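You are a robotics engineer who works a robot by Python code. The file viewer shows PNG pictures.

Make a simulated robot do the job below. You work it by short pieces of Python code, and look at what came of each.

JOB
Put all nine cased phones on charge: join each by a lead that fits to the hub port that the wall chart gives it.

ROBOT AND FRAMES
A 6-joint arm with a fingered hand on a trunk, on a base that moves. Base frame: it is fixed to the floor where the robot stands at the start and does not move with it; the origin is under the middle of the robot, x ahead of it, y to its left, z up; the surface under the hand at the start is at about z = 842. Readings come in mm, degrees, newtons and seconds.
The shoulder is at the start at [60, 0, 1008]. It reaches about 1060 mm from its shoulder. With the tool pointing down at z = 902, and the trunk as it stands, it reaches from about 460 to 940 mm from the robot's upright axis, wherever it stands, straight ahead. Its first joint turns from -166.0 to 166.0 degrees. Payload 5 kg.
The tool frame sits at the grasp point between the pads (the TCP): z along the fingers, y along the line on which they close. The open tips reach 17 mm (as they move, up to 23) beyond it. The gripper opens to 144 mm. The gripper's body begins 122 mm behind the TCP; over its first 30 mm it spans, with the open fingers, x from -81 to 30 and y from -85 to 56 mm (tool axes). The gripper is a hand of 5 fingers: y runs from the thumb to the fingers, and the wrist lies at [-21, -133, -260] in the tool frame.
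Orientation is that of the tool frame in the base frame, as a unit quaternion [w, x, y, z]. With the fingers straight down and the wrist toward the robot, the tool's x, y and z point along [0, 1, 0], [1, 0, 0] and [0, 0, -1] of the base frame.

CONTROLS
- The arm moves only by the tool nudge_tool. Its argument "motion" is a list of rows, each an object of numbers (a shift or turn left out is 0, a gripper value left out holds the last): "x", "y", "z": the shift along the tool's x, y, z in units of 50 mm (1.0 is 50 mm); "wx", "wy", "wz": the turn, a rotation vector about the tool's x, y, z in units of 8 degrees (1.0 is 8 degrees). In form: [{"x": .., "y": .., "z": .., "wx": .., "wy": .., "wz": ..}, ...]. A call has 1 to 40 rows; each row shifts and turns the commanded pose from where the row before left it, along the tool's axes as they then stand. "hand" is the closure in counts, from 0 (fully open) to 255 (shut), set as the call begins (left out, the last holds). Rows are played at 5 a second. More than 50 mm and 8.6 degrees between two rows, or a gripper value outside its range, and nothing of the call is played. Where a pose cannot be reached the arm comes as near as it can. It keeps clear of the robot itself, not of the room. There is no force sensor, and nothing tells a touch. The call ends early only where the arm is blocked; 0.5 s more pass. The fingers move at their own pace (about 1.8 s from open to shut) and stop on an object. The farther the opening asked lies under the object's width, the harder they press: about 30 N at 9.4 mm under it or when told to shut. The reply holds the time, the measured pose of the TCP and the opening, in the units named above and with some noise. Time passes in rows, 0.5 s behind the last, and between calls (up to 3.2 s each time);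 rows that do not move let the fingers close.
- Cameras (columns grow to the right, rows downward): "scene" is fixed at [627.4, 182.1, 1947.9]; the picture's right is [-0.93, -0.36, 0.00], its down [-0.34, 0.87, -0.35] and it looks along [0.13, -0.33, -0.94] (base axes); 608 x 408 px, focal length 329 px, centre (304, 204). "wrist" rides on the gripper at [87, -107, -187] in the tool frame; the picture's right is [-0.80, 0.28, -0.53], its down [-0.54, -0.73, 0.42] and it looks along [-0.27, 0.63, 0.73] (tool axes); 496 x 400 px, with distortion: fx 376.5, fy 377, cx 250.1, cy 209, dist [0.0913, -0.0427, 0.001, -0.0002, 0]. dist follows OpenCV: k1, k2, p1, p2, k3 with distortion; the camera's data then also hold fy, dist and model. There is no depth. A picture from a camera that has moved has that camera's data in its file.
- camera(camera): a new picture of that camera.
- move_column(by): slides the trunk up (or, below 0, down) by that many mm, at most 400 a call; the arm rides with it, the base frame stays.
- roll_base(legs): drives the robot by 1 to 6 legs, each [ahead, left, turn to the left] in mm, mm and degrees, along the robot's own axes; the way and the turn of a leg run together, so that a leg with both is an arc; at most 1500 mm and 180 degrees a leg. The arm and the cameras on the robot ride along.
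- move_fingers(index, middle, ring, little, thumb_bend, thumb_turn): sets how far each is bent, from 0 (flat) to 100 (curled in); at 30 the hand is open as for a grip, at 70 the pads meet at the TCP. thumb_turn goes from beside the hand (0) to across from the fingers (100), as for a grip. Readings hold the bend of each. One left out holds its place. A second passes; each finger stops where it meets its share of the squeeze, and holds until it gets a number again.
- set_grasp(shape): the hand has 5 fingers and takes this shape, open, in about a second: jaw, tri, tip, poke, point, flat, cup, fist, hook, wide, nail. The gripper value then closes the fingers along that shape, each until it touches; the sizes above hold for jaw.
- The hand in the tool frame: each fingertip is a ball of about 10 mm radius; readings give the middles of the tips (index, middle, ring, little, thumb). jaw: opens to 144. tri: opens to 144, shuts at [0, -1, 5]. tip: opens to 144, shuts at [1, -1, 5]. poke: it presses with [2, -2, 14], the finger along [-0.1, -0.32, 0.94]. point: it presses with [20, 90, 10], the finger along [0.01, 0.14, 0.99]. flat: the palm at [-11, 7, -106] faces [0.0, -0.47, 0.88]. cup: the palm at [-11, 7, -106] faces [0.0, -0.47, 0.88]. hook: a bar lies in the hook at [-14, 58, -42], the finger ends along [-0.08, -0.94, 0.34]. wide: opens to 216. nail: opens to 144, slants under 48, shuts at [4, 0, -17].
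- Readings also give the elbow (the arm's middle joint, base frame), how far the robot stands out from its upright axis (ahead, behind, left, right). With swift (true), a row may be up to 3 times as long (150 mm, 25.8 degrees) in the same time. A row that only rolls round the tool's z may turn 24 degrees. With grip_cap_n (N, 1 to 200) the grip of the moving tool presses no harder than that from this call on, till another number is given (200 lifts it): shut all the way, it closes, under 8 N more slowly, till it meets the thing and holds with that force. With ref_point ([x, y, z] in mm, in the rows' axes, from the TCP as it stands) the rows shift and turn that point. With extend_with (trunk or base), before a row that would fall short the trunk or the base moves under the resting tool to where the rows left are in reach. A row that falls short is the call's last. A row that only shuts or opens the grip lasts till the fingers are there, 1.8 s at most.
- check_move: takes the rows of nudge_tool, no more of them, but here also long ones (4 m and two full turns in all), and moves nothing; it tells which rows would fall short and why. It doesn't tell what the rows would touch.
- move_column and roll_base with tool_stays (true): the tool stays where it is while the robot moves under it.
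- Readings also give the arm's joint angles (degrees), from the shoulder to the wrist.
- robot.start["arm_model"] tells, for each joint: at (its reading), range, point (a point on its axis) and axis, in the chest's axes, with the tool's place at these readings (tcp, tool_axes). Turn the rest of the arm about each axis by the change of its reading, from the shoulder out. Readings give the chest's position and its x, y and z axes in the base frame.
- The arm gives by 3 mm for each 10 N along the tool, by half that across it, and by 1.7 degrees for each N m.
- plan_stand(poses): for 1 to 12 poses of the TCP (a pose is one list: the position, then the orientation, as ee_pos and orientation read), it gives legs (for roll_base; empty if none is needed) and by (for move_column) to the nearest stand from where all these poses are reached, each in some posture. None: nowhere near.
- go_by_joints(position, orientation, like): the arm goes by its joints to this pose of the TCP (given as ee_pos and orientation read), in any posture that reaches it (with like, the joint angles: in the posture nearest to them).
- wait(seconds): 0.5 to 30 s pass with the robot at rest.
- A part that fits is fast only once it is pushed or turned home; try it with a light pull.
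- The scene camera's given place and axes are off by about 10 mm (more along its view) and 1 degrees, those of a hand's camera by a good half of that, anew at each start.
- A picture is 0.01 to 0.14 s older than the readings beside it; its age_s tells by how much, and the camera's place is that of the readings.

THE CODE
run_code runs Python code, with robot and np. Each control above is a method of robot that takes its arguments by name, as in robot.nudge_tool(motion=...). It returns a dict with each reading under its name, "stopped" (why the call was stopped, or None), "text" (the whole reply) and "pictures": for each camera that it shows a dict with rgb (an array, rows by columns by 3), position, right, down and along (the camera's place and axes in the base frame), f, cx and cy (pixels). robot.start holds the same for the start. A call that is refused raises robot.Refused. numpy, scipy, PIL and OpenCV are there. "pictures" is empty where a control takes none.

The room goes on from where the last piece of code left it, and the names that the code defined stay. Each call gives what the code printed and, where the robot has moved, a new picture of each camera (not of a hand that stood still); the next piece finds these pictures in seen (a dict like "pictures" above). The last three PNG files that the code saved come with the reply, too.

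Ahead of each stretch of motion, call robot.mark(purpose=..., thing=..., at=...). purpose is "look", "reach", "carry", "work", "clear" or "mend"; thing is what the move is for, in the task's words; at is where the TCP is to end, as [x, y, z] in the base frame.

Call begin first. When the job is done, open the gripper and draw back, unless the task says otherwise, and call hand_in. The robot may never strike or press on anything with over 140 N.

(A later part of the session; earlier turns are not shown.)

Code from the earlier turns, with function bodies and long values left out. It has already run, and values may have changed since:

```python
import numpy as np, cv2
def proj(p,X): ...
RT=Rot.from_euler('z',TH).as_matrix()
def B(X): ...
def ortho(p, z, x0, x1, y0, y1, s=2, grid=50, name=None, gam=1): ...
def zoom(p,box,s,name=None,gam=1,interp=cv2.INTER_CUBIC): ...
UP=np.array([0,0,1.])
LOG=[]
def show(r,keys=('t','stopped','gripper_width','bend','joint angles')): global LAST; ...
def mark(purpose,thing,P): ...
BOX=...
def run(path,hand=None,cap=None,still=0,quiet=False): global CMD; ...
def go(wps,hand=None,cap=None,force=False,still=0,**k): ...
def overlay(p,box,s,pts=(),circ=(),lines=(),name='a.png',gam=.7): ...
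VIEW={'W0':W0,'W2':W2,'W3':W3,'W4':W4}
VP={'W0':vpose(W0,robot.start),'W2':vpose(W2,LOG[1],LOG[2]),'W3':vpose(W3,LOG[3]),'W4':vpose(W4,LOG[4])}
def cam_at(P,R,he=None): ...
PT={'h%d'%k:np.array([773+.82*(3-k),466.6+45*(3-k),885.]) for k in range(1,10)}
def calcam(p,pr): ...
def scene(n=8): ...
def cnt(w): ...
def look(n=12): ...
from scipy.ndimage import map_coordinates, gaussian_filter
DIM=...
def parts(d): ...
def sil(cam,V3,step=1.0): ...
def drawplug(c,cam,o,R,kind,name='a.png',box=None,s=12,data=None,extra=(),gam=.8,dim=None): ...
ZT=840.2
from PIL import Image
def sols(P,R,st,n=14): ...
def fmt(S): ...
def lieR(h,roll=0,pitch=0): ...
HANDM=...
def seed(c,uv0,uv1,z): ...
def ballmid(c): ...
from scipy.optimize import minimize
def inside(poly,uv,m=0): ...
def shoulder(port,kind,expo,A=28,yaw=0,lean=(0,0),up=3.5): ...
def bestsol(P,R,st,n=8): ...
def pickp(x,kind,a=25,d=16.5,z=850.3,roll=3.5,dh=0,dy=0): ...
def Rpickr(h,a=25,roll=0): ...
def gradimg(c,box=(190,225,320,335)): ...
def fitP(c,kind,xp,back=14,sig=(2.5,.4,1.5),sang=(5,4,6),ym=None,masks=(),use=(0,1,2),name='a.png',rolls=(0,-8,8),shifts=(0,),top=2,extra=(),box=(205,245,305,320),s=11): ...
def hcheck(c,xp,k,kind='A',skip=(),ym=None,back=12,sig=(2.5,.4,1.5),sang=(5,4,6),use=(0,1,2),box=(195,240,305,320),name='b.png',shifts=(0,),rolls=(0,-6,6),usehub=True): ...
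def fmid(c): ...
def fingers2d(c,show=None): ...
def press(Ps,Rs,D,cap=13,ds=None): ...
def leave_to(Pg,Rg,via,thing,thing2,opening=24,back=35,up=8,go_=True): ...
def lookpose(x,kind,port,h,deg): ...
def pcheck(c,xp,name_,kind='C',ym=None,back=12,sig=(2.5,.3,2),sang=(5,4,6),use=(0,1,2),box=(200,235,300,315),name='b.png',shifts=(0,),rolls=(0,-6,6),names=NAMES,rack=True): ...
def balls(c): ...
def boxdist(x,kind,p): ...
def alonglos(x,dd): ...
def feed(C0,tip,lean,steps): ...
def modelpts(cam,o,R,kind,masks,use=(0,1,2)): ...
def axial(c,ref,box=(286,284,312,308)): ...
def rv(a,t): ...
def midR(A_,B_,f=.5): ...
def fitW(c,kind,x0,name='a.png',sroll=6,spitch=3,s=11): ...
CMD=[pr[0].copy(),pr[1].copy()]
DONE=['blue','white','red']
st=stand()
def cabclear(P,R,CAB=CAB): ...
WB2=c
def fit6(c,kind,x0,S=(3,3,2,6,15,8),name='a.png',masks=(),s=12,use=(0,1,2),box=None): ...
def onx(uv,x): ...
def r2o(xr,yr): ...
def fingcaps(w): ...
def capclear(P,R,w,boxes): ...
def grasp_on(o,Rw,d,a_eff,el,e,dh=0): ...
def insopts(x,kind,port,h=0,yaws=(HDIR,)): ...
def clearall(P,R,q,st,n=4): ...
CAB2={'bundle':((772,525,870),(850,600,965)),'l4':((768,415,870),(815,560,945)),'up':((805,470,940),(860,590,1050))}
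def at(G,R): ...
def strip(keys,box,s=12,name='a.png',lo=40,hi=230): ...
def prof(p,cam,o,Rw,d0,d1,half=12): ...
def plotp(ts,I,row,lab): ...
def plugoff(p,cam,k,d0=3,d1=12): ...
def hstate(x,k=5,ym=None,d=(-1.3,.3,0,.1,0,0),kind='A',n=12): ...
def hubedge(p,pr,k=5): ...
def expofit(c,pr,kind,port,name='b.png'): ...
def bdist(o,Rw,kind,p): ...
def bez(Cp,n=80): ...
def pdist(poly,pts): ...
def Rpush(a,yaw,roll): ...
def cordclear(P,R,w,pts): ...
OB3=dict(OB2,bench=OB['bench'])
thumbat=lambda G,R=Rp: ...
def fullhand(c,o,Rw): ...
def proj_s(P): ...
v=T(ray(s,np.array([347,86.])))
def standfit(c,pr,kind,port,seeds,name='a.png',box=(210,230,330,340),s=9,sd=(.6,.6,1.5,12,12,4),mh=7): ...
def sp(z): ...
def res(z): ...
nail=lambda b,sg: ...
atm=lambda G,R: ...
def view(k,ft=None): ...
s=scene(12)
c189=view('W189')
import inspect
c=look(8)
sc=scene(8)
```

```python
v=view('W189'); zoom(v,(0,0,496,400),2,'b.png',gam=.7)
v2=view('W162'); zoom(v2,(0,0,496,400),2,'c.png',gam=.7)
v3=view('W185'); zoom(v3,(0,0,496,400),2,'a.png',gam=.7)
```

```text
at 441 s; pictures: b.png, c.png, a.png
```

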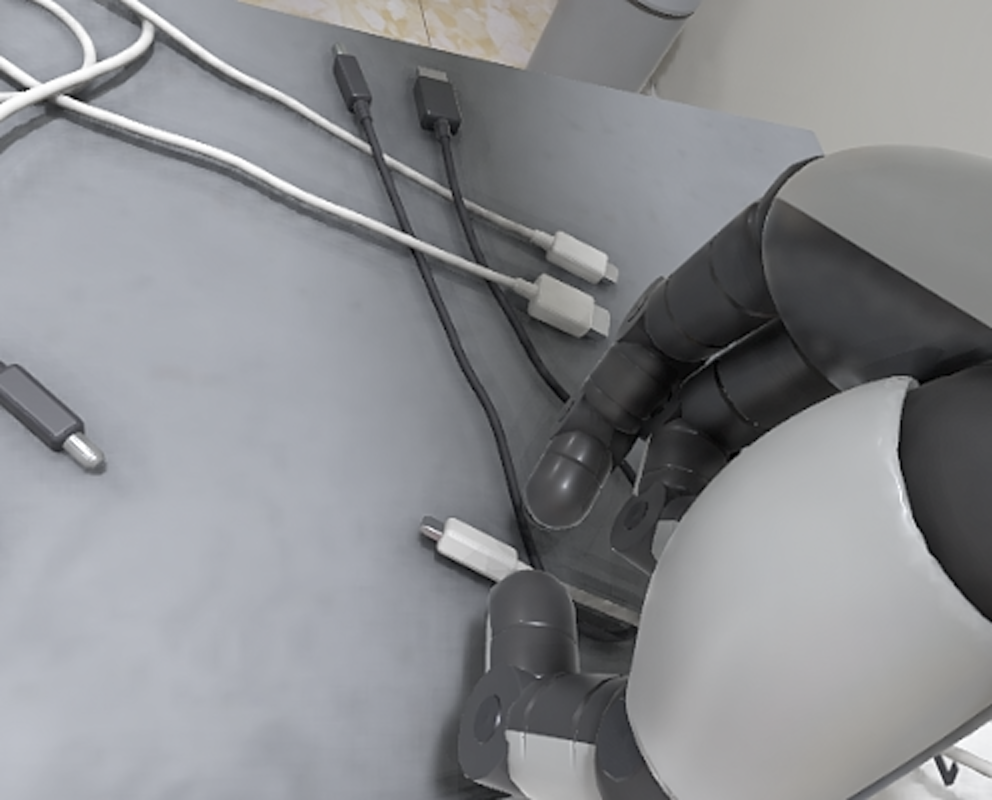

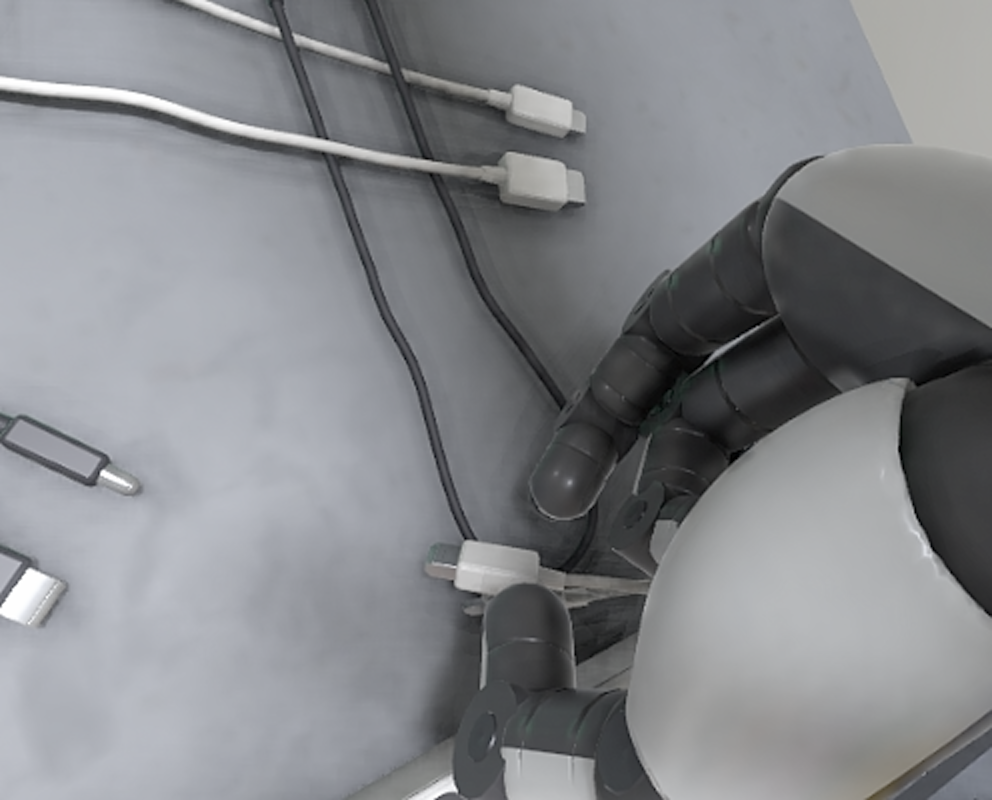

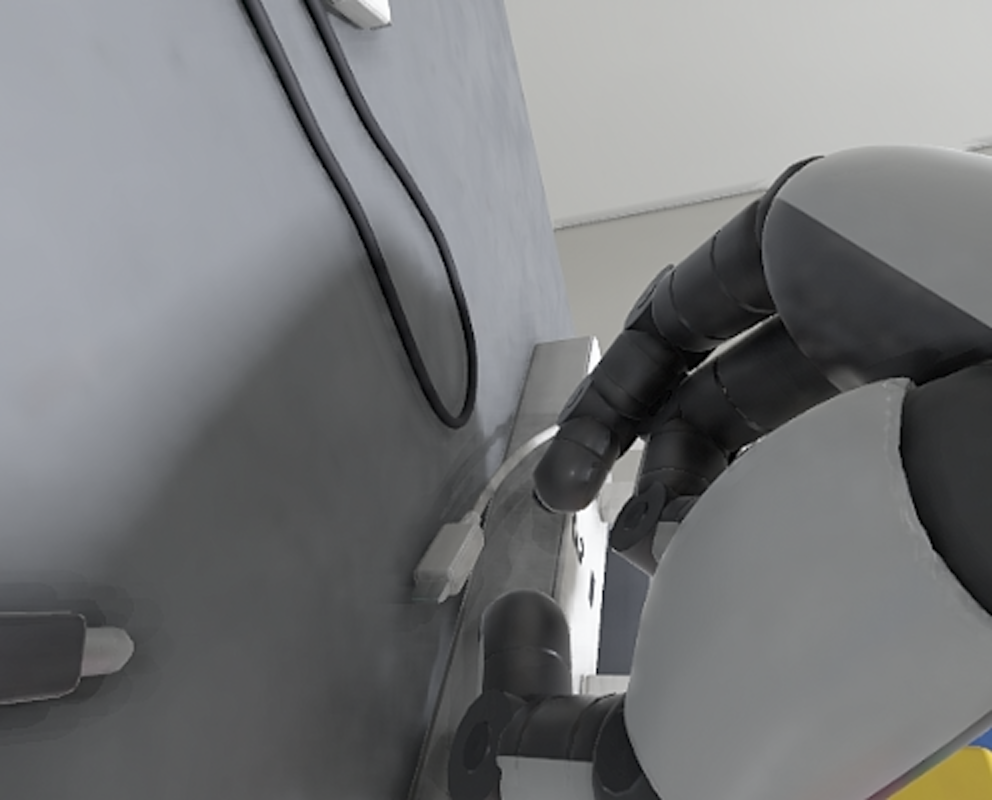

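```python
va,vb=view('W162'),view('W189')
s0=seed(va,(50,236),(3,214),4.5); print(s0, seed(vb,(34,217),(3,190),4.5))
V=[va,vb]; bxs=[(0,180,90,270),(0,165,70,250)]
GIs=[gradimg(c_,b)[0] for c_,b in zip(V,bxs)]
def samp(G,uv,bx):
    i=np.clip((uv-np.array(bx[:2]))*4-.5,0,np.array(G.shape[1::-1])-1.01); return np.stack([map_coordinates(G[...,k],[i[:,1],i[:,0]],order=1) for k in range(6)],1)
def setR(z):
    DIM['R'].update(Lb=z[3],Wb=z[4],Tb=z[5],Ls=z[6],Ws=z[7],Ts=z[7],rs=z[7]/2,ch=z[8],cd=z[9])
def costR(z,lev):
    setR(z); tot=0
    for j,(c_,G,bx) in enumerate(zip(V,GIs,bxs)):
        R=lieR(z[2]); o=np.array([z[0]+j*z[10],z[1]+j*z[11],ZT+z[5]/2]); M=modelpts(c_,B(o),RT@R,'R',[],(0,1)); uv=proj(c_,B(M[0]@R.T+o)); ok=uv[:,0]>1
        g=samp(G[lev],uv[ok],bx); gn=np.linalg.norm(g[:,:3]*M[1][ok,:1]+g[:,3:]*M[1][ok,1:],axis=1)/1.73; tot-=(gn/(gn+(8,18)[lev])).mean()*100
    return tot+.2*(z[10]**2+z[11]**2)+((z[8]-2)/1)**2+((z[9]-1)/.6)**2
best=None
for W0,T0 in((9,9),(10,8),(8,8)):
    z=np.r_[s0,23.3,W0,T0,9.5,5.5,2,1,0,0]
    for lev in(0,0,1,1):
        r_=minimize(costR,z,args=(lev,),method='Nelder-Mead',options=dict(maxfev=900,xatol=.02,fatol=.01,adaptive=True,initial_simplex=np.r_[[z],z+np.eye(12)*.6])); z=r_.x
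    print(round(r_.fun,1),z.round(2))
    if best is None or r_.fun<best[0]: best=(r_.fun,z)
z=best[1]; setR(z)
for j,(c_,bx,n) in enumerate(zip(V,bxs,'ab')):
    drawplug(c_,c_,B(np.array([z[0]+j*z[10],z[1]+j*z[11],ZT+z[5]/2])),RT@lieR(z[2]),'R',n+'.png',box=bx,s=12,gam=.7)
```

```text
[np.float64(631.5250684507773), np.float64(335.47175656997297), np.float64(40.42587620765423)] [np.float64(630.1050878088483), np.float64(334.8279926246399), np.float64(40.449966021033305)]
-118.8 [631.53 335.57  40.4   22.78   8.48   8.95   9.22   5.56   2.24   1.13  -0.02  -0.02]
-117.2 [631.56 335.4   40.38  22.79   8.92   7.69  10.6    5.5    2.57   1.23  -0.62  -0.03]
-118.9 [631.38 335.66  40.98  22.79   8.56   8.81   8.4    5.18   1.96   0.65   0.07  -0.01]
at 441 s; pictures: a.png, b.png
```

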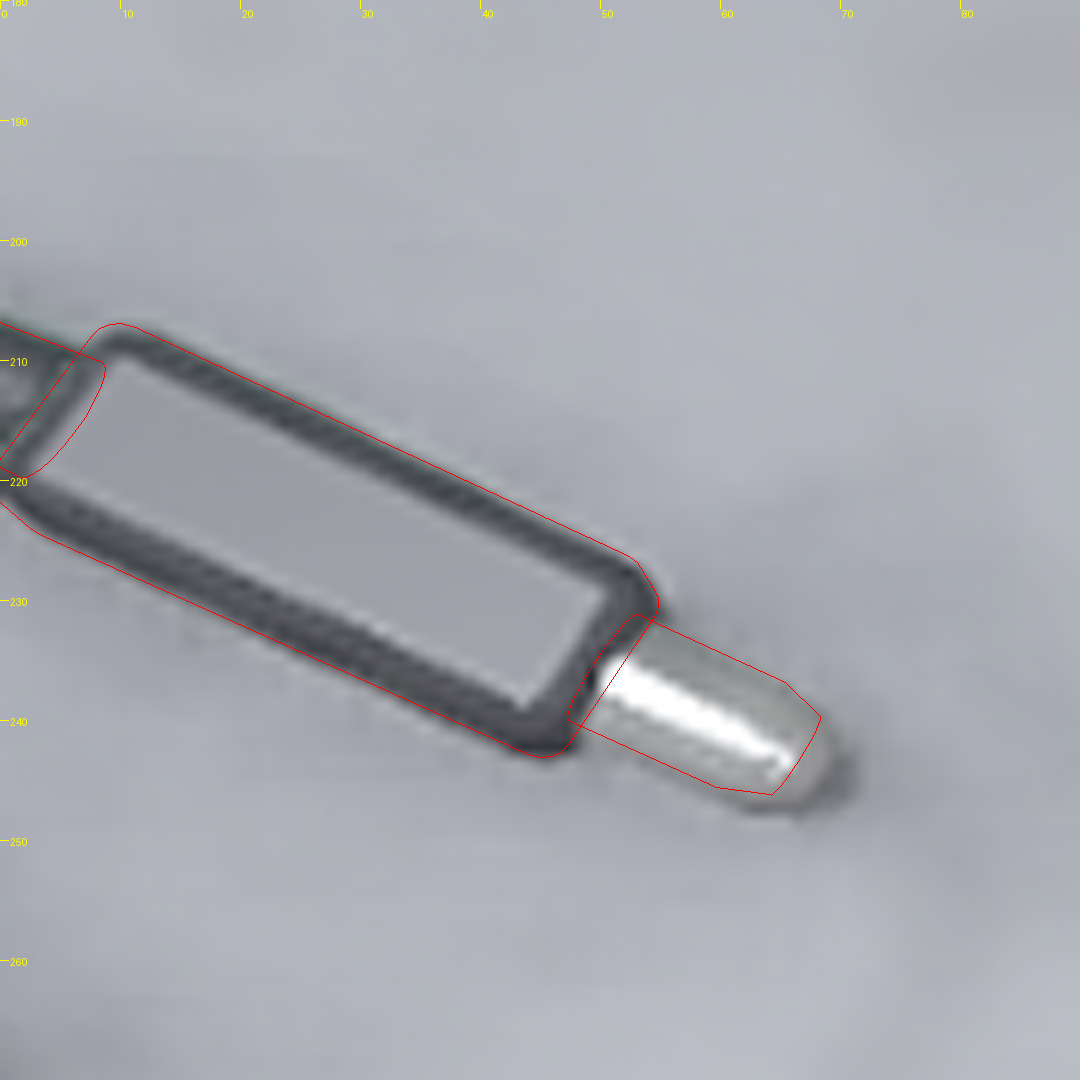

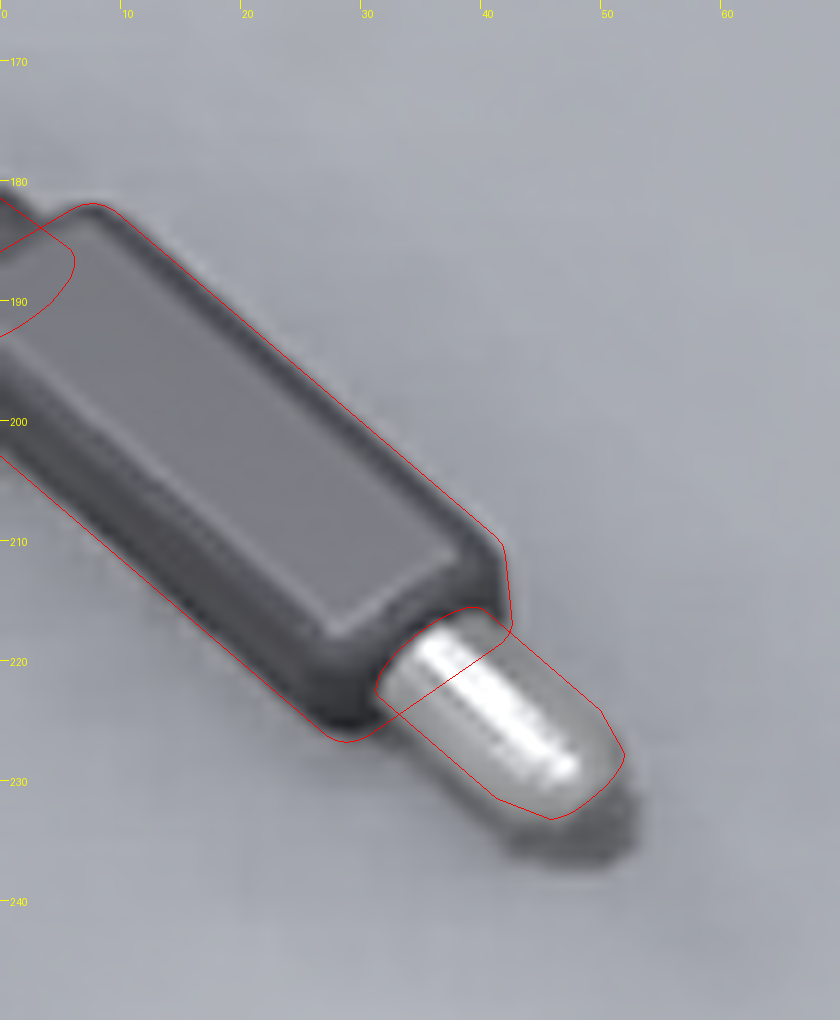

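```python
DIM['R'].update(Lb=23,Wb=8.6,Tb=8.6,Ls=9.3,Ws=5.4,Ts=5.4,rs=2.7,ch=2.2,cd=1.3)
print(HANDM if not isinstance(HANDM,list) else [np.array(h).tolist() for h in HANDM])
def seen_in(P,n=8,since=0):
    out=[]
    for k in VIEW:
        if not k.startswith('W') or k not in VP: continue
        try: i=int(k[1:])
        except: continue
        if i<since: continue
        cm=cam_at(*VP[k]); p=B(np.array(P,float)); d=(p-cm['position'])@cm['along']
        if d<50: continue
        if np.linalg.norm(p-cm['position'])>1.35*d: continue
        uv=proj(cm,p)
        if 8<uv[0]<488 and 8<uv[1]<392 and not (uv[0]>230 and uv[1]>330-(uv[0]-230)*1.9 and uv[1]>70): out.append((round(d),k,uv.round(0).tolist()))
    return sorted(out)[:n]
for P in ((515,335,843),(470,320,843),(545,255,843),(600,265,843),(545,225,843),(500,235,843),(520,195,843)):
    print(P,seen_in(P))
```

```text
[[500.  66.]
 [396.  70.]
 [376.  98.]
 [308. 156.]
 [266. 212.]
 [249. 250.]
 [210. 250.]
 [210. 288.]
 [240. 298.]
 [240. 322.]
 [228. 345.]
 [232. 378.]
 [298. 404.]
 [500. 404.]]
Traceback (most recent call last):
  File "code346", line 10, in seen_in
    cm=cam_at(*VP[k]); p=B(np.array(P,float)); d=(p-cm['position'])@cm['along']
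  File "code17", line 25, in cam_at
    t=hecam(he); p=dict(t); p['position']=B(P+R@t['position']); p['right'],p['down'],p['along']=camR(t)@(RT@R).T; return p
  File "code17", line 22, in hecam
    he=HE if he is None else he; return tcam(CP+he[:3],CR@Rot.from_rotvec(np.radians(he[3:])).as_matrix().T)
                                        ~~~~^^^^^^^^^^^^^^^^^^^^^^^^^^^^^^^^^^^^^^^^^^^^^^^^^^^^^^^^^^^^^^^^
  File "code16", line 4, in tcam
    p={k:W0[k] for k in('f','fy','cx','cy','dist')}; p['position']=CP if cp is None else cp; p['right'],p['down'],p['along']=CR if cr is None else cr; return p
         ~~^^^
TypeError: 'int' object is not subscriptable
at 441 s; pictures: none, as the robot has not moved
```

```python
W0=robot.start['pictures']['wrist']
print({k:W0[k] for k in('f','fy','cx','cy','dist')}, {k:VIEW['W189'][k] for k in('f','fy','cx','cy','dist')})
import types,dis
def gl_used(co,acc):
    for ins in dis.get_instructions(co):
        if ins.opname=='LOAD_GLOBAL': acc.add(ins.argval)
    for k in co.co_consts:
        if isinstance(k,types.CodeType): gl_used(k,acc)
    return acc
USED={}
for n_,f_ in list(globals().items()):
    if isinstance(f_,types.FunctionType) and f_.__globals__ is globals():
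        for g_ in gl_used(f_.__code__,set()): USED.setdefault(g_,[]).append(n_)
import builtins
print({k:v_[:3] for k,v_ in USED.items() if k in globals() and not callable(globals()[k]) and not isinstance(globals()[k],types.ModuleType)})
```

```text
{'f': 376.5, 'fy': 377.0, 'cx': 250.1, 'cy': 209.0, 'dist': array([ 0.09, -0.04,  0.  , -0.  ,  0.  ])} {'f': 376.5, 'fy': 377.0, 'cx': 250.1, 'cy': 209.0, 'dist': array([ 0.09, -0.04,  0.  , -0.  ,  0.  ])}
{'robot': ['shot', 'mark', 'run'], 'RT': ['B', 'T', 'pose'], 'JA': ['fk'], 'TA0': ['fk'], 'JP': ['fk'], 'IDX': ['fk', 'ik', 'margin'], 'TCP0': ['fk'], 'Q0': ['fk'], 'JR': ['ik', 'margin', 'ikpos'], 'UP': ['Rpick', 'Rins', 'flatR'], 'LOG': ['show'], 'LAST': ['stand', 'sim', 'jsim'], 'HS': ['clear', 'cabclear', 'clearall'], 'BOX': ['clear', 'clearall'], 'CMD': ['plan', 'rows_of', 'run'], 'CAMLOG': ['run'], 'W0': ['vcam', 'tcam'], 'CR': ['vcam', 'campose', 'tcam'], 'CP': ['vcam', 'campose', 'tcam'], 'ZT': ['pf', 'fittable', 'fittop'], 'HE': ['hecam', 'BA'], 'OBS': ['BA'], 'VP': ['BA', 'look', 'rackBA'], 'TOBS': ['BA'], 'SOBS': ['BA', 'sres'], 'PT': ['BA', 'sres', 'hubpt'], 'SX': ['BA', 'scene'], 'S0': ['scam'], 'GT': ['tcp_for', 'los'], 'ST': ['look'], 'NV': ['look'], 'VIEW': ['look', 'montage', 'rackBA'], 'SC': ['so'], 'HANDM': ['inside', 'hubpose', 'inhand_mask'], '_sp': ['rbox', 'fingermask', 'ballc'], '_c': ['ring'], '_sw': ['ring'], '_sv': ['ring'], '_s': ['ring'], 'DIM': ['fitmodel', 'drawplug', 'fithand'], 'HDIR': ['plugdown', 'worldplug', 'hubcheck'], 't': ['ballc', 'onx'], 'pr': ['nail', 'check', 'check2'], 'NP': ['dabpose', 'pri', 'dabpath'], 'a0': ['pri'], 'yw': ['pri'], 'RK': ['phoneV', 'rackBA', 'rackpose'], 'NAMES': ['rackdata', 'drawrack', 'rackBA'], 'c': ['check', 'check2'], 'offs': ['insp'], 'dR': ['insp'],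 'XH': ['insp'], 'LP': ['showplugs'], 'HX': ['hubpatch', 'hubdark', 'hubpose'], 'HY': ['hubpatch', 'hubdark', 'hubpose'], 'TPL': ['hubdark'], 'FULL': ['hcheck'], 'BMn': ['shoulder'], 'd': ['plotp'], 'cam': ['res'], 'THB': ['thumbat'], 's': ['proj_s'], 'port': ['sp', 'atm'], 'midT': ['atm'], 'offc': ['atm'], 'WB2': ['view'], 'bxs': ['costR'], 'V': ['costR'], 'GIs': ['costR']}
at 441 s; pictures: none, as the robot has not moved
```

```python
def seen_in(P,n=8,since=0):
    out=[]
    for k in VIEW:
        if not k.startswith('W') or k not in VP: continue
        try: i=int(k[1:])
        except: continue
        if i<since: continue
        cm=cam_at(*VP[k]); p=B(np.array(P,float)); d=(p-cm['position'])@cm['along']
        if d<50: continue
        if np.linalg.norm(p-cm['position'])>1.35*d: continue
        uv=proj(cm,p)
        if 8<uv[0]<488 and 8<uv[1]<392 and not inside(HANDM,uv[None])[0]: out.append((round(d),k,uv.round(0).astype(int).tolist()))
    return sorted(out)[:n]
for P in ((515,335,843),(470,320,843),(545,255,843),(600,265,843),(545,225,843),(500,235,843),(520,195,843)):
    print(P,seen_in(P))
```

```text
(515, 335, 843) [(234, 'W190', [54, 43]), (237, 'W114', [188, 202]), (237, 'W191', [53, 49]), (242, 'W111', [132, 181]), (242, 'W189', [34, 52]), (243, 'W112', [132, 179]), (246, 'W110', [138, 179]), (247, 'W109', [191, 215])]
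(470, 320, 843) [(258, 'W114', [153, 154]), (263, 'W111', [106, 132]), (265, 'W112', [106, 131]), (267, 'W110', [112, 131]), (269, 'W109', [159, 168]), (282, 'W113', [114, 159]), (285, 'W123', [146, 111]), (288, 'W108', [121, 164])]
(545, 255, 843) [(197, 'W114', [42, 269]), (206, 'W109', [51, 275]), (225, 'W123', [36, 193]), (234, 'W122', [37, 217]), (245, 'W124', [45, 219]), (500, 'W0', [61, 138])]
(600, 265, 843) [(169, 'W114', [64, 374]), (177, 'W109', [69, 376]), (195, 'W123', [45, 274]), (199, 'W108', [10, 351]), (205, 'W122', [51, 296]), (215, 'W124', [55, 296]), (452, 'W2', [174, 368]), (538, 'W0', [100, 128])]
(545, 225, 843) [(495, 'W0', [70, 158])]
(500, 235, 843) [(227, 'W109', [16, 215]), (247, 'W123', [8, 141]), (266, 'W124', [19, 169]), (467, 'W0', [27, 156])]
(520, 195, 843) [(473, 'W0', [58, 181])]
at 441 s; pictures: none, as the robot has not moved
```

```python
ortho(view('W114'),ZT+3,440,660,200,520,s=4,name='a.png',gam=.8)
ortho(view('W109'),ZT+3,440,660,200,520,s=4,name='b.png',gam=.8)
ortho(view('W0'),ZT+3,440,700,90,400,s=4,name='c.png',gam=.8)
```

```text
at 441 s; pictures: a.png, b.png, c.png
```

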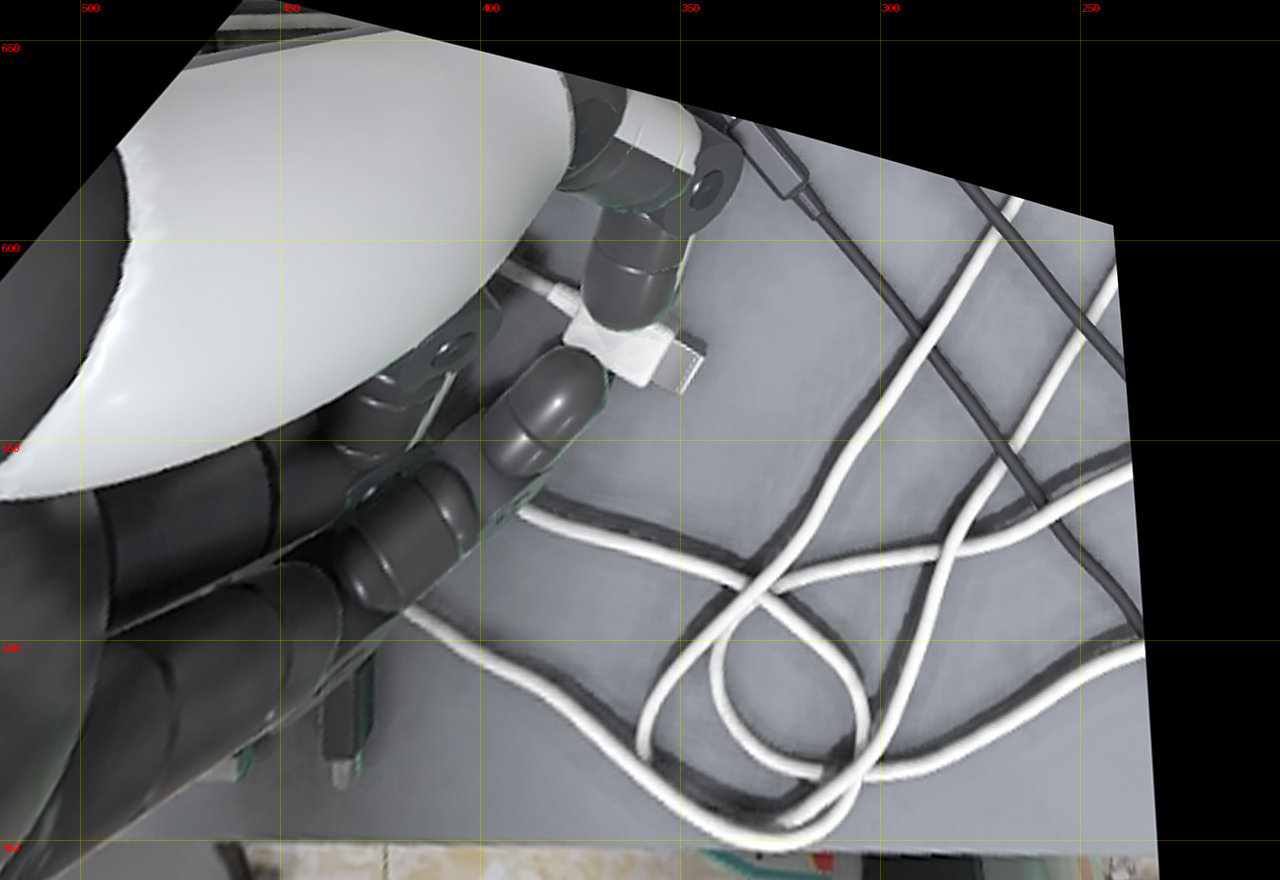

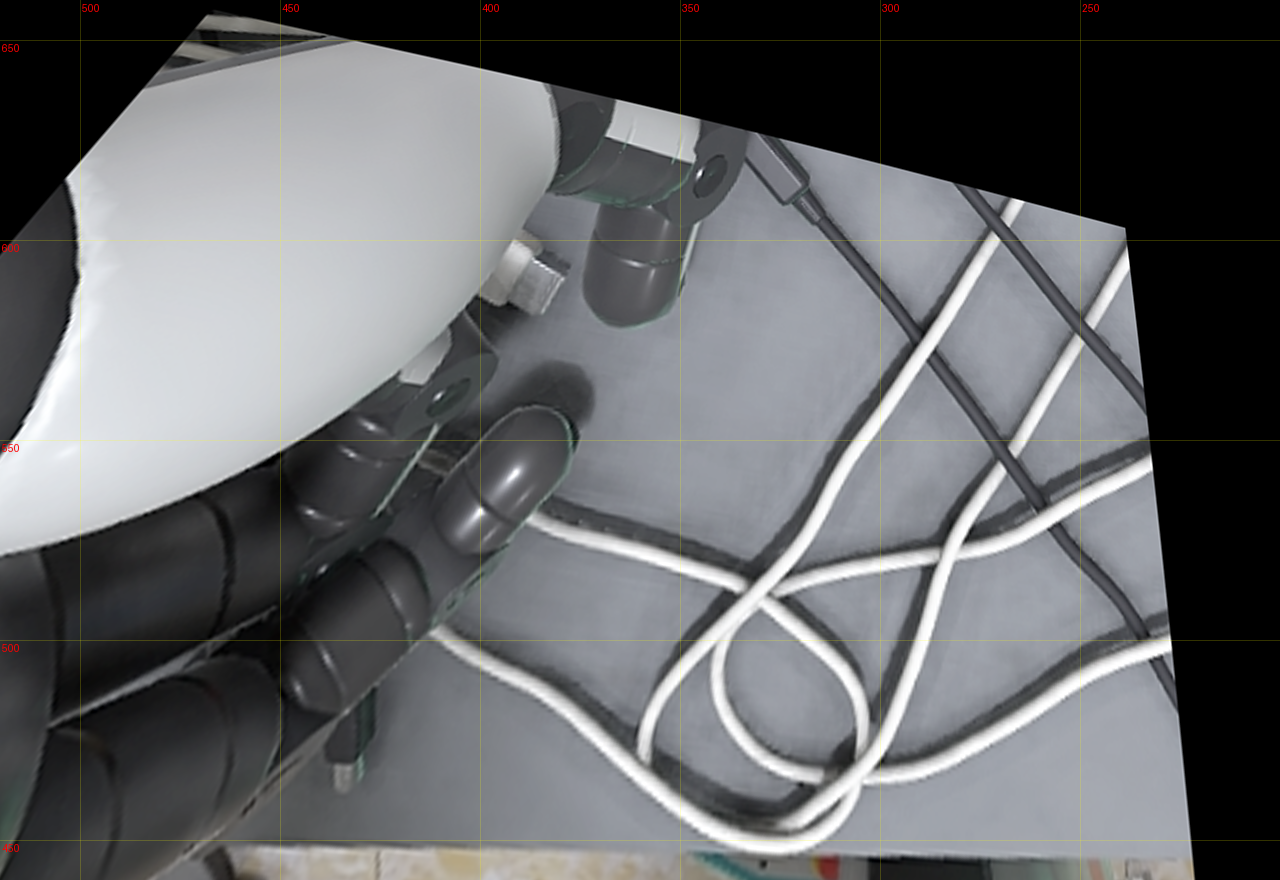

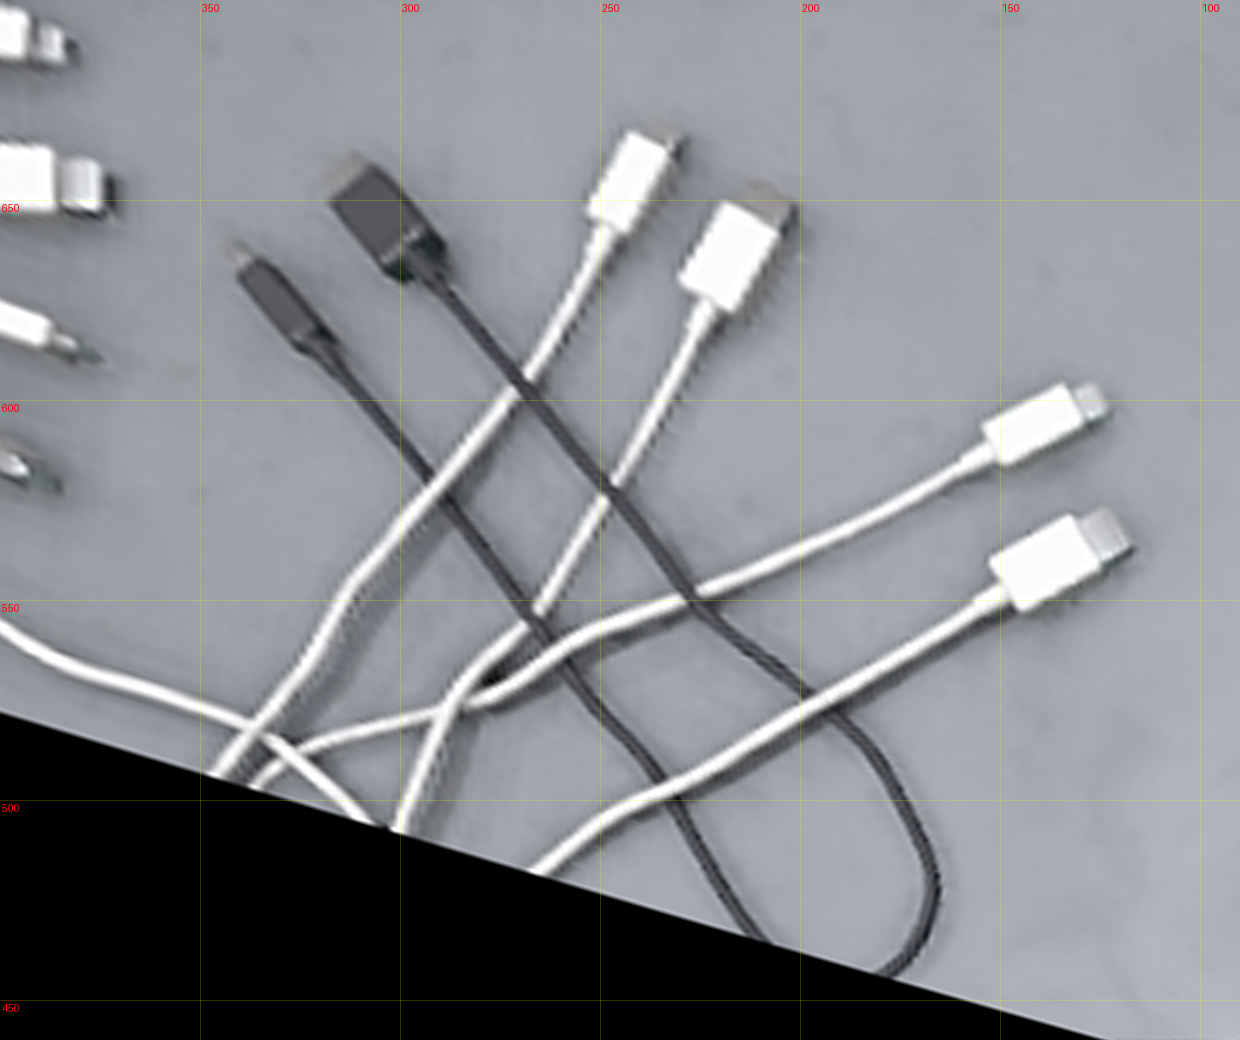

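```python
rows=sorted([(round(l['gripper_width'],1),np.round(l['fingertips'][0],1).tolist(),np.round(l['fingertips'][4],1).tolist(),np.round(list(l['bend'].values()) if isinstance(l['bend'],dict) else l['bend']).tolist()) for l in LOG[40:] if 'fingertips' in l and l['gripper_width']>17.5])
last=-9
for r_ in rows:
    if r_[0]-last>1.5: print(r_); last=r_[0]
v=view('W189'); v['ft']=LAST['fingertips']
xa5,(oa5,Ra5)=fitW(v,'A',np.r_[seed(v,(215,39),(221,65),4),0,0],name='a.png')
xp5,(op5,Rp5)=fitW(v,'R',np.r_[seed(v,(171,28),(180,54),4),0,0],name='b.png')
```

```text
(17.6, [3.3, 18.7, -15.9], [2.8, -20.3, -16.3], [73.0, 93.0, 95.0, 96.0, 51.0, 100.0])
(19.4, [3.8, 19.8, -15.9], [2.7, -21.0, -17.9], [72.0, 93.0, 95.0, 96.0, 49.0, 100.0])
(21.2, [3.6, 20.9, -15.5], [3.9, -21.1, -19.1], [72.0, 93.0, 95.0, 96.0, 50.0, 100.0])
(22.8, [3.3, 22.2, -15.6], [3.0, -21.8, -18.2], [72.0, 93.0, 95.0, 96.0, 49.0, 100.0])
(24.7, [3.5, 23.1, -15.8], [2.9, -22.3, -16.9], [72.0, 94.0, 97.0, 97.0, 50.0, 100.0])
(26.7, [2.6, 22.6, -16.1], [4.7, -23.5, -19.6], [72.0, 93.0, 95.0, 96.0, 48.0, 100.0])
(28.6, [-0.2, 24.1, 5.5], [-0.1, -25.8, 4.8], [61.0, 93.0, 95.0, 96.0, 62.0, 100.0])
(39.0, [-0.2, 29.7, 6.5], [0.4, -32.9, 4.0], [58.0, 93.0, 95.0, 96.0, 59.0, 100.0])
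(44.4, [1.2, 34.0, -15.4], [1.3, -33.3, -18.0], [67.0, 93.0, 95.0, 96.0, 48.0, 100.0])
(131.3, [-0.3, 81.9, 3.5], [-0.5, -81.6, 3.0], [31.0, 93.0, 95.0, 96.0, 34.0, 98.0])
   bench fit 29.1 [473.9 461.8 181.4   1.8   4.9]
   bench fit 40.7 [ 472.9  426.6 -171.7   -0.8   -1.4]
at 441 s; pictures: a.png, b.png
```

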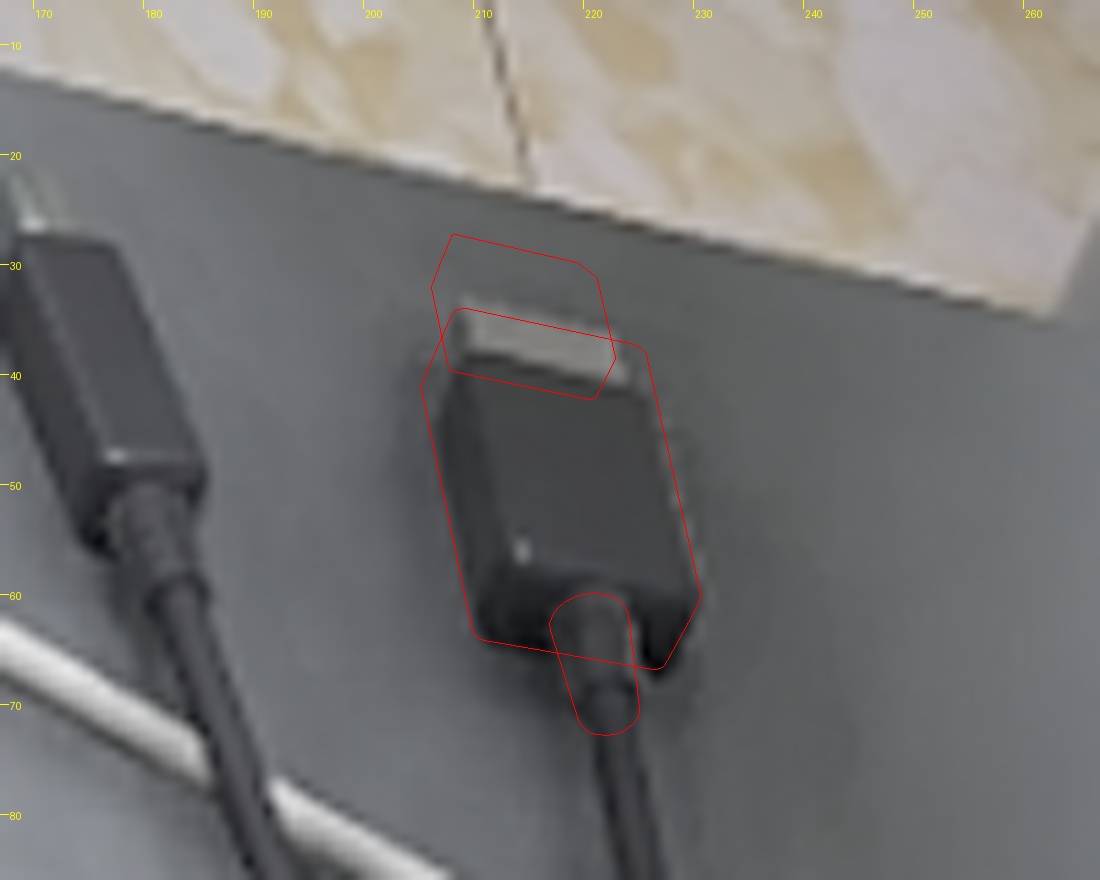

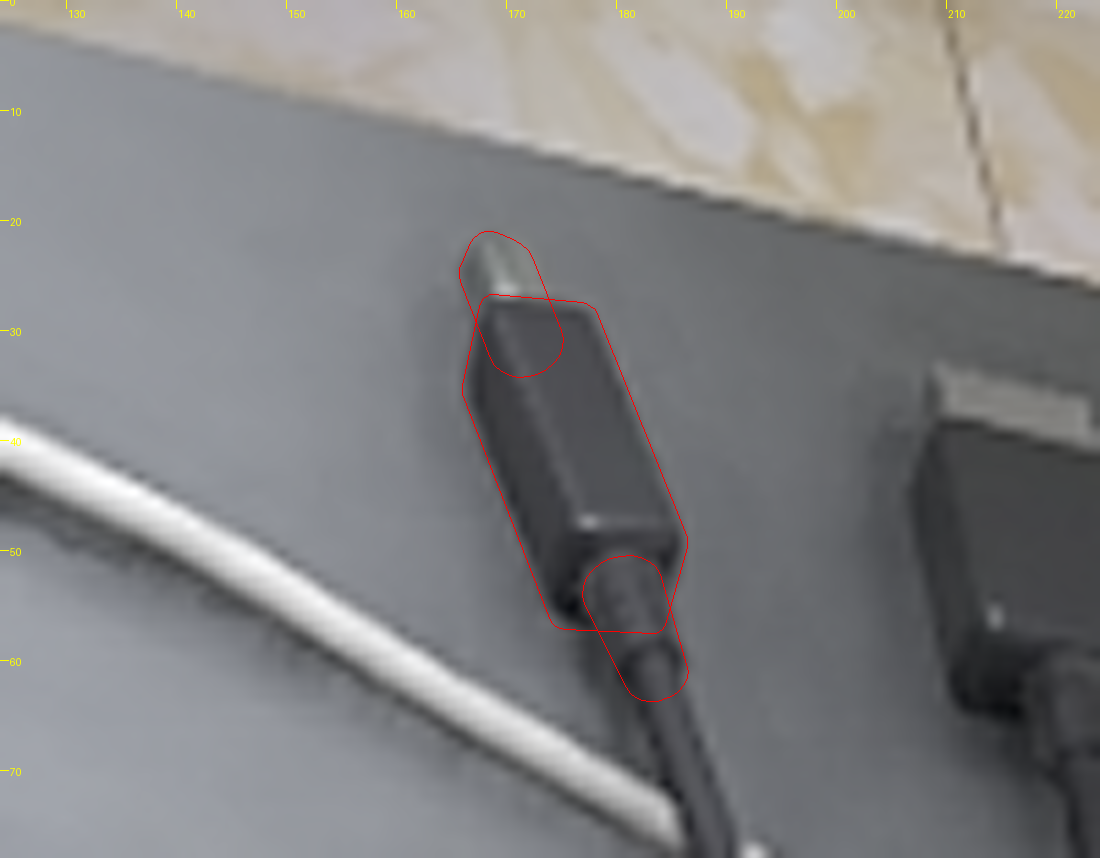

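```python
xa5=np.array([475.5,461.8,181.])
Pp5,Rp5_=pickp(xa5,'A',a=25,d=16.5,z=850.3,roll=0,dh=1)
Ph=Pp5+UP*52+np.array([0,20,0.])
print(fmt(sols(Ph,Rp5_,st)))
path=leave_to(Ph,Rp5_,[(740,350,1040),(600,430,1000)],'pink phone','lead 5',opening=19,back=40,up=6,go_=False)
print(len(path),[p.round(0).tolist() for p,_ in path[:8]])
```

```text
[40, 31, 116, -118, -79, 90] m31 c61curl | [40, 31, 116, 17, 79, -134] m31 c61curl
  wristpath turn 95 (direct 91) clear 83 (0, 0) [[3, 30, 3], [2, 43, 9], [0, 60, 12], [-1, 80, 11], [0, 103, 5]]
  sim: rows 17 err 0.0 jump 10 margin 24 q5 68..79 clear 35 ('knuckle', 'front') q [  40.   31.    0.  116. -118.  -79.   91.]
17 [[855.0, 331.0, 1027.0], [836.0, 330.0, 1040.0], [811.0, 332.0, 1042.0], [786.0, 337.0, 1041.0], [758.0, 345.0, 1041.0], [727.0, 356.0, 1039.0], [696.0, 371.0, 1033.0], [668.0, 389.0, 1026.0]]
at 441 s; pictures: none, as the robot has not moved
```

```python
mark('clear','pink phone',path[2][0]); run([tuple(CMD)]+path[:3],hand=cnt(20))
mark('reach','black lead for the yellow phone, hub plug',Ph); run(path[3:],hand=cnt(56))
print(np.round(LAST['fingertips'],1))
c=look(); zoom(c,(0,0,496,400),2,'a.png',gam=.7)
```

```text
TCP [ 811.2  332.7 1041.3] t=443.3 stopped=None gripper_width=20.4 bend=[72.0, 93.0, 95.0, 96.0, 50.0, 100.0] joint angles=[60.7, 24.5, 0.0, 112.6, -69.1, -69.5, -3.9]
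   meas-cmd [-0.3  0.8 -0.7] [-0.19  0.19  0.15]
TCP [486.8 481.7 883. ] t=447.1 stopped=None gripper_width=55.6 bend=[60.0, 93.0, 95.0, 96.0, 48.0, 100.0] joint angles=[40.0, 30.6, 0.0, 116.0, -118.4, -78.3, 90.5]
   meas-cmd [-1.3 -0.5 -2.5] [-0.15  0.12 -0.2 ]
[[  1.6  37.8  -9.2]
 [-11.3  -6.3 -66.5]
 [-36.   -9.9 -78. ]
 [-51.7 -12.1 -88. ]
 [  1.5 -38.4 -10.2]]
W212 pose-cmd [-1.1 -1.1 -1.4] [-0.13  0.03 -0.19] fk-cmd [ 0.1  0.2 -1.1]
at 447 s; pictures: scene, wrist, a.png
```

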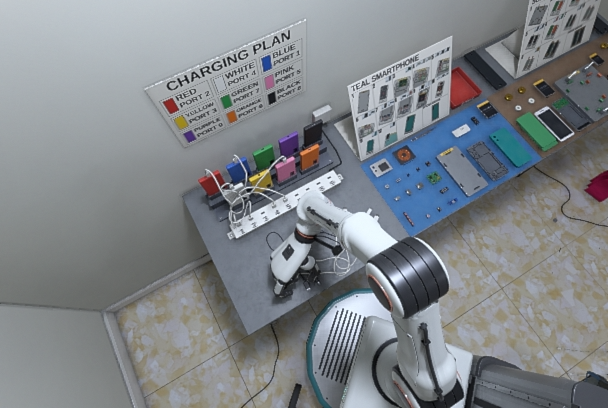

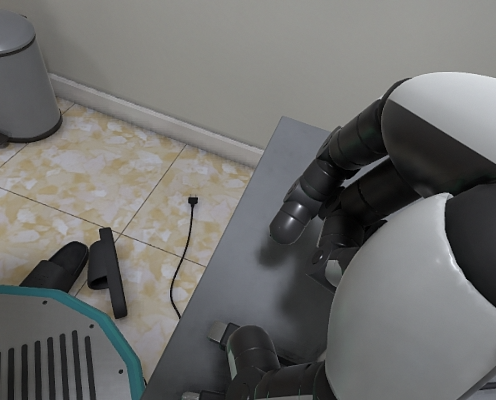

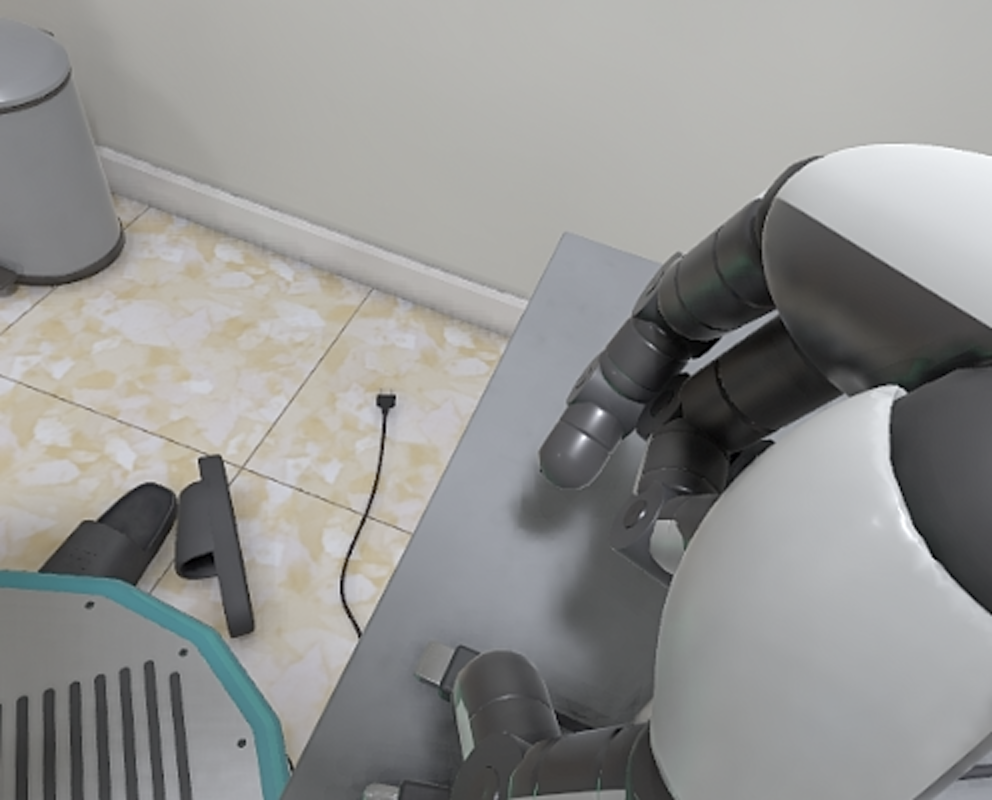

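```python
L_=[]
for x_,k_ in ((xa5,'A'),(np.r_[xp5[:2],xp5[2]],'R')):
    for V_ in parts(DIM[k_]):
        p_=sil(c,V_@(RT@lieR(x_[2])).T+B([x_[0],x_[1],ZT+DIM[k_]['Tb']/2]))[5].tolist(); L_.append(p_+p_[:1])
overlay(c,(170,300,310,400),8,lines=L_,name='a.png',gam=.7)
sc=scene(); ortho(sc,ZT+4,440,800,80,700,s=2,name='b.png')
```

```text
at 447 s; pictures: a.png, b.png
```

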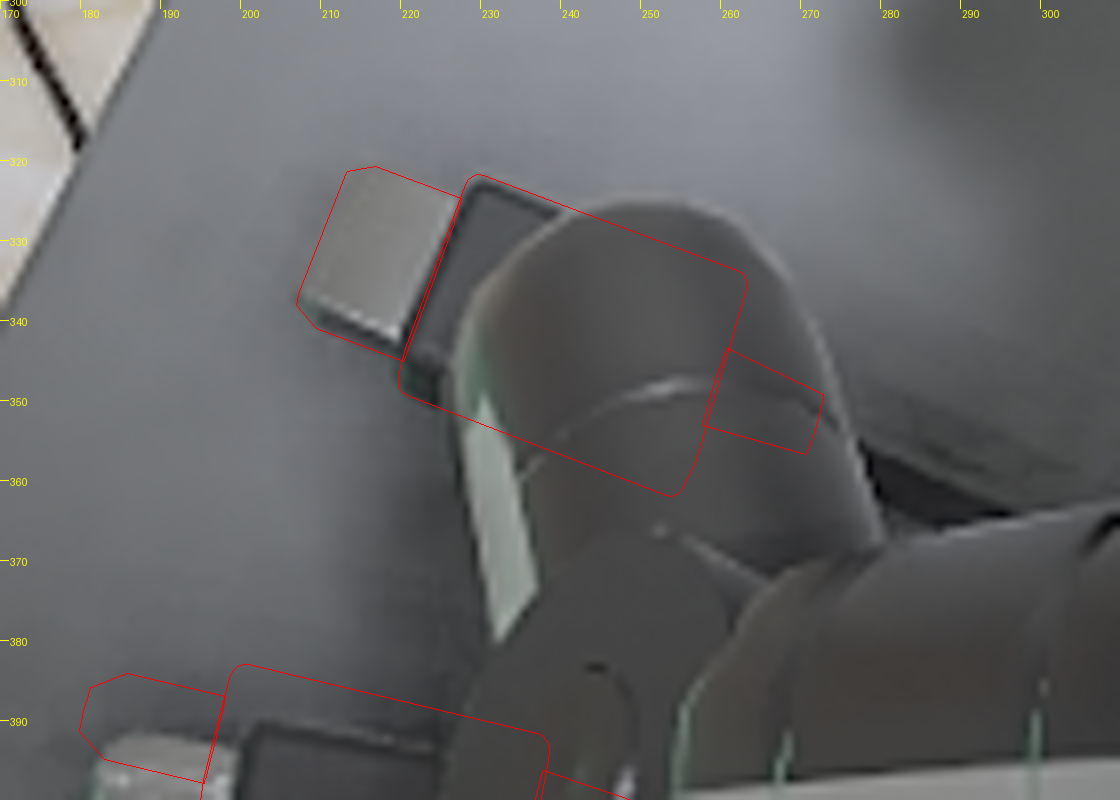

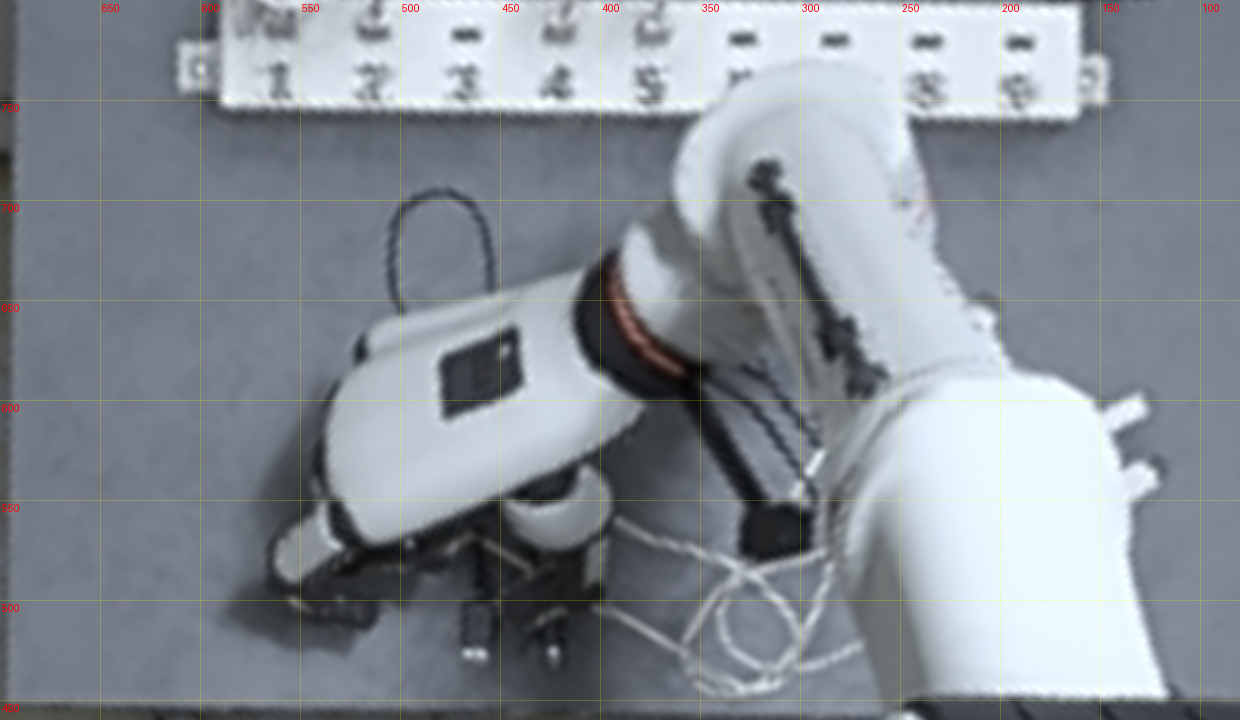

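```python
Gt=np.array([489,442.5,856.]); P1=Gt-Rp5_@np.array([.3,-46.3,3.])
print(P1,CMD[0])
go([(P1*[1,1,0]+[0,0,P1[2]+14],Rp5_),(P1,Rp5_)],hand=cnt(72),v=14)
c=look(); print(np.round(LAST['fingertips'],1),ballmid(c)); zoom(c,(0,0,496,400),2,'a.png',gam=.7)
```

```text
[488.92 488.83 858.59] [488.11 482.15 885.46]
  sim: rows 5 err 0.0 jump 1 margin 31 q5 76..78 clear 35 ('curl2', 'table') q [  39.   34.    0.  115. -118.  -76.   88.]
TCP [489.4 488.1 857.7] t=448.5 stopped=None gripper_width=72.0 bend=[50.0, 93.0, 95.0, 96.0, 50.0, 100.0] joint angles=[39.3, 34.2, 0.0, 115.1, -118.1, -75.5, 87.9]
   meas-cmd [ 0.5 -0.7 -0.9] [-0.15  0.12 -0.2 ]
W213 pose-cmd [-0.4 -1.5 -0.5] [-0.16  0.09 -0.21] fk-cmd [ 1.3 -0.6  0.1]
[[ -0.4  46.4   5. ]
 [-11.3  -6.3 -66.5]
 [-36.   -9.9 -78. ]
 [-51.7 -12.1 -88. ]
 [ -0.3 -46.9   4.6]] (array([485.29, 533.62, 853.29]), array([488.28, 440.37, 853.95]))
at 449 s; pictures: scene, wrist, a.png
```

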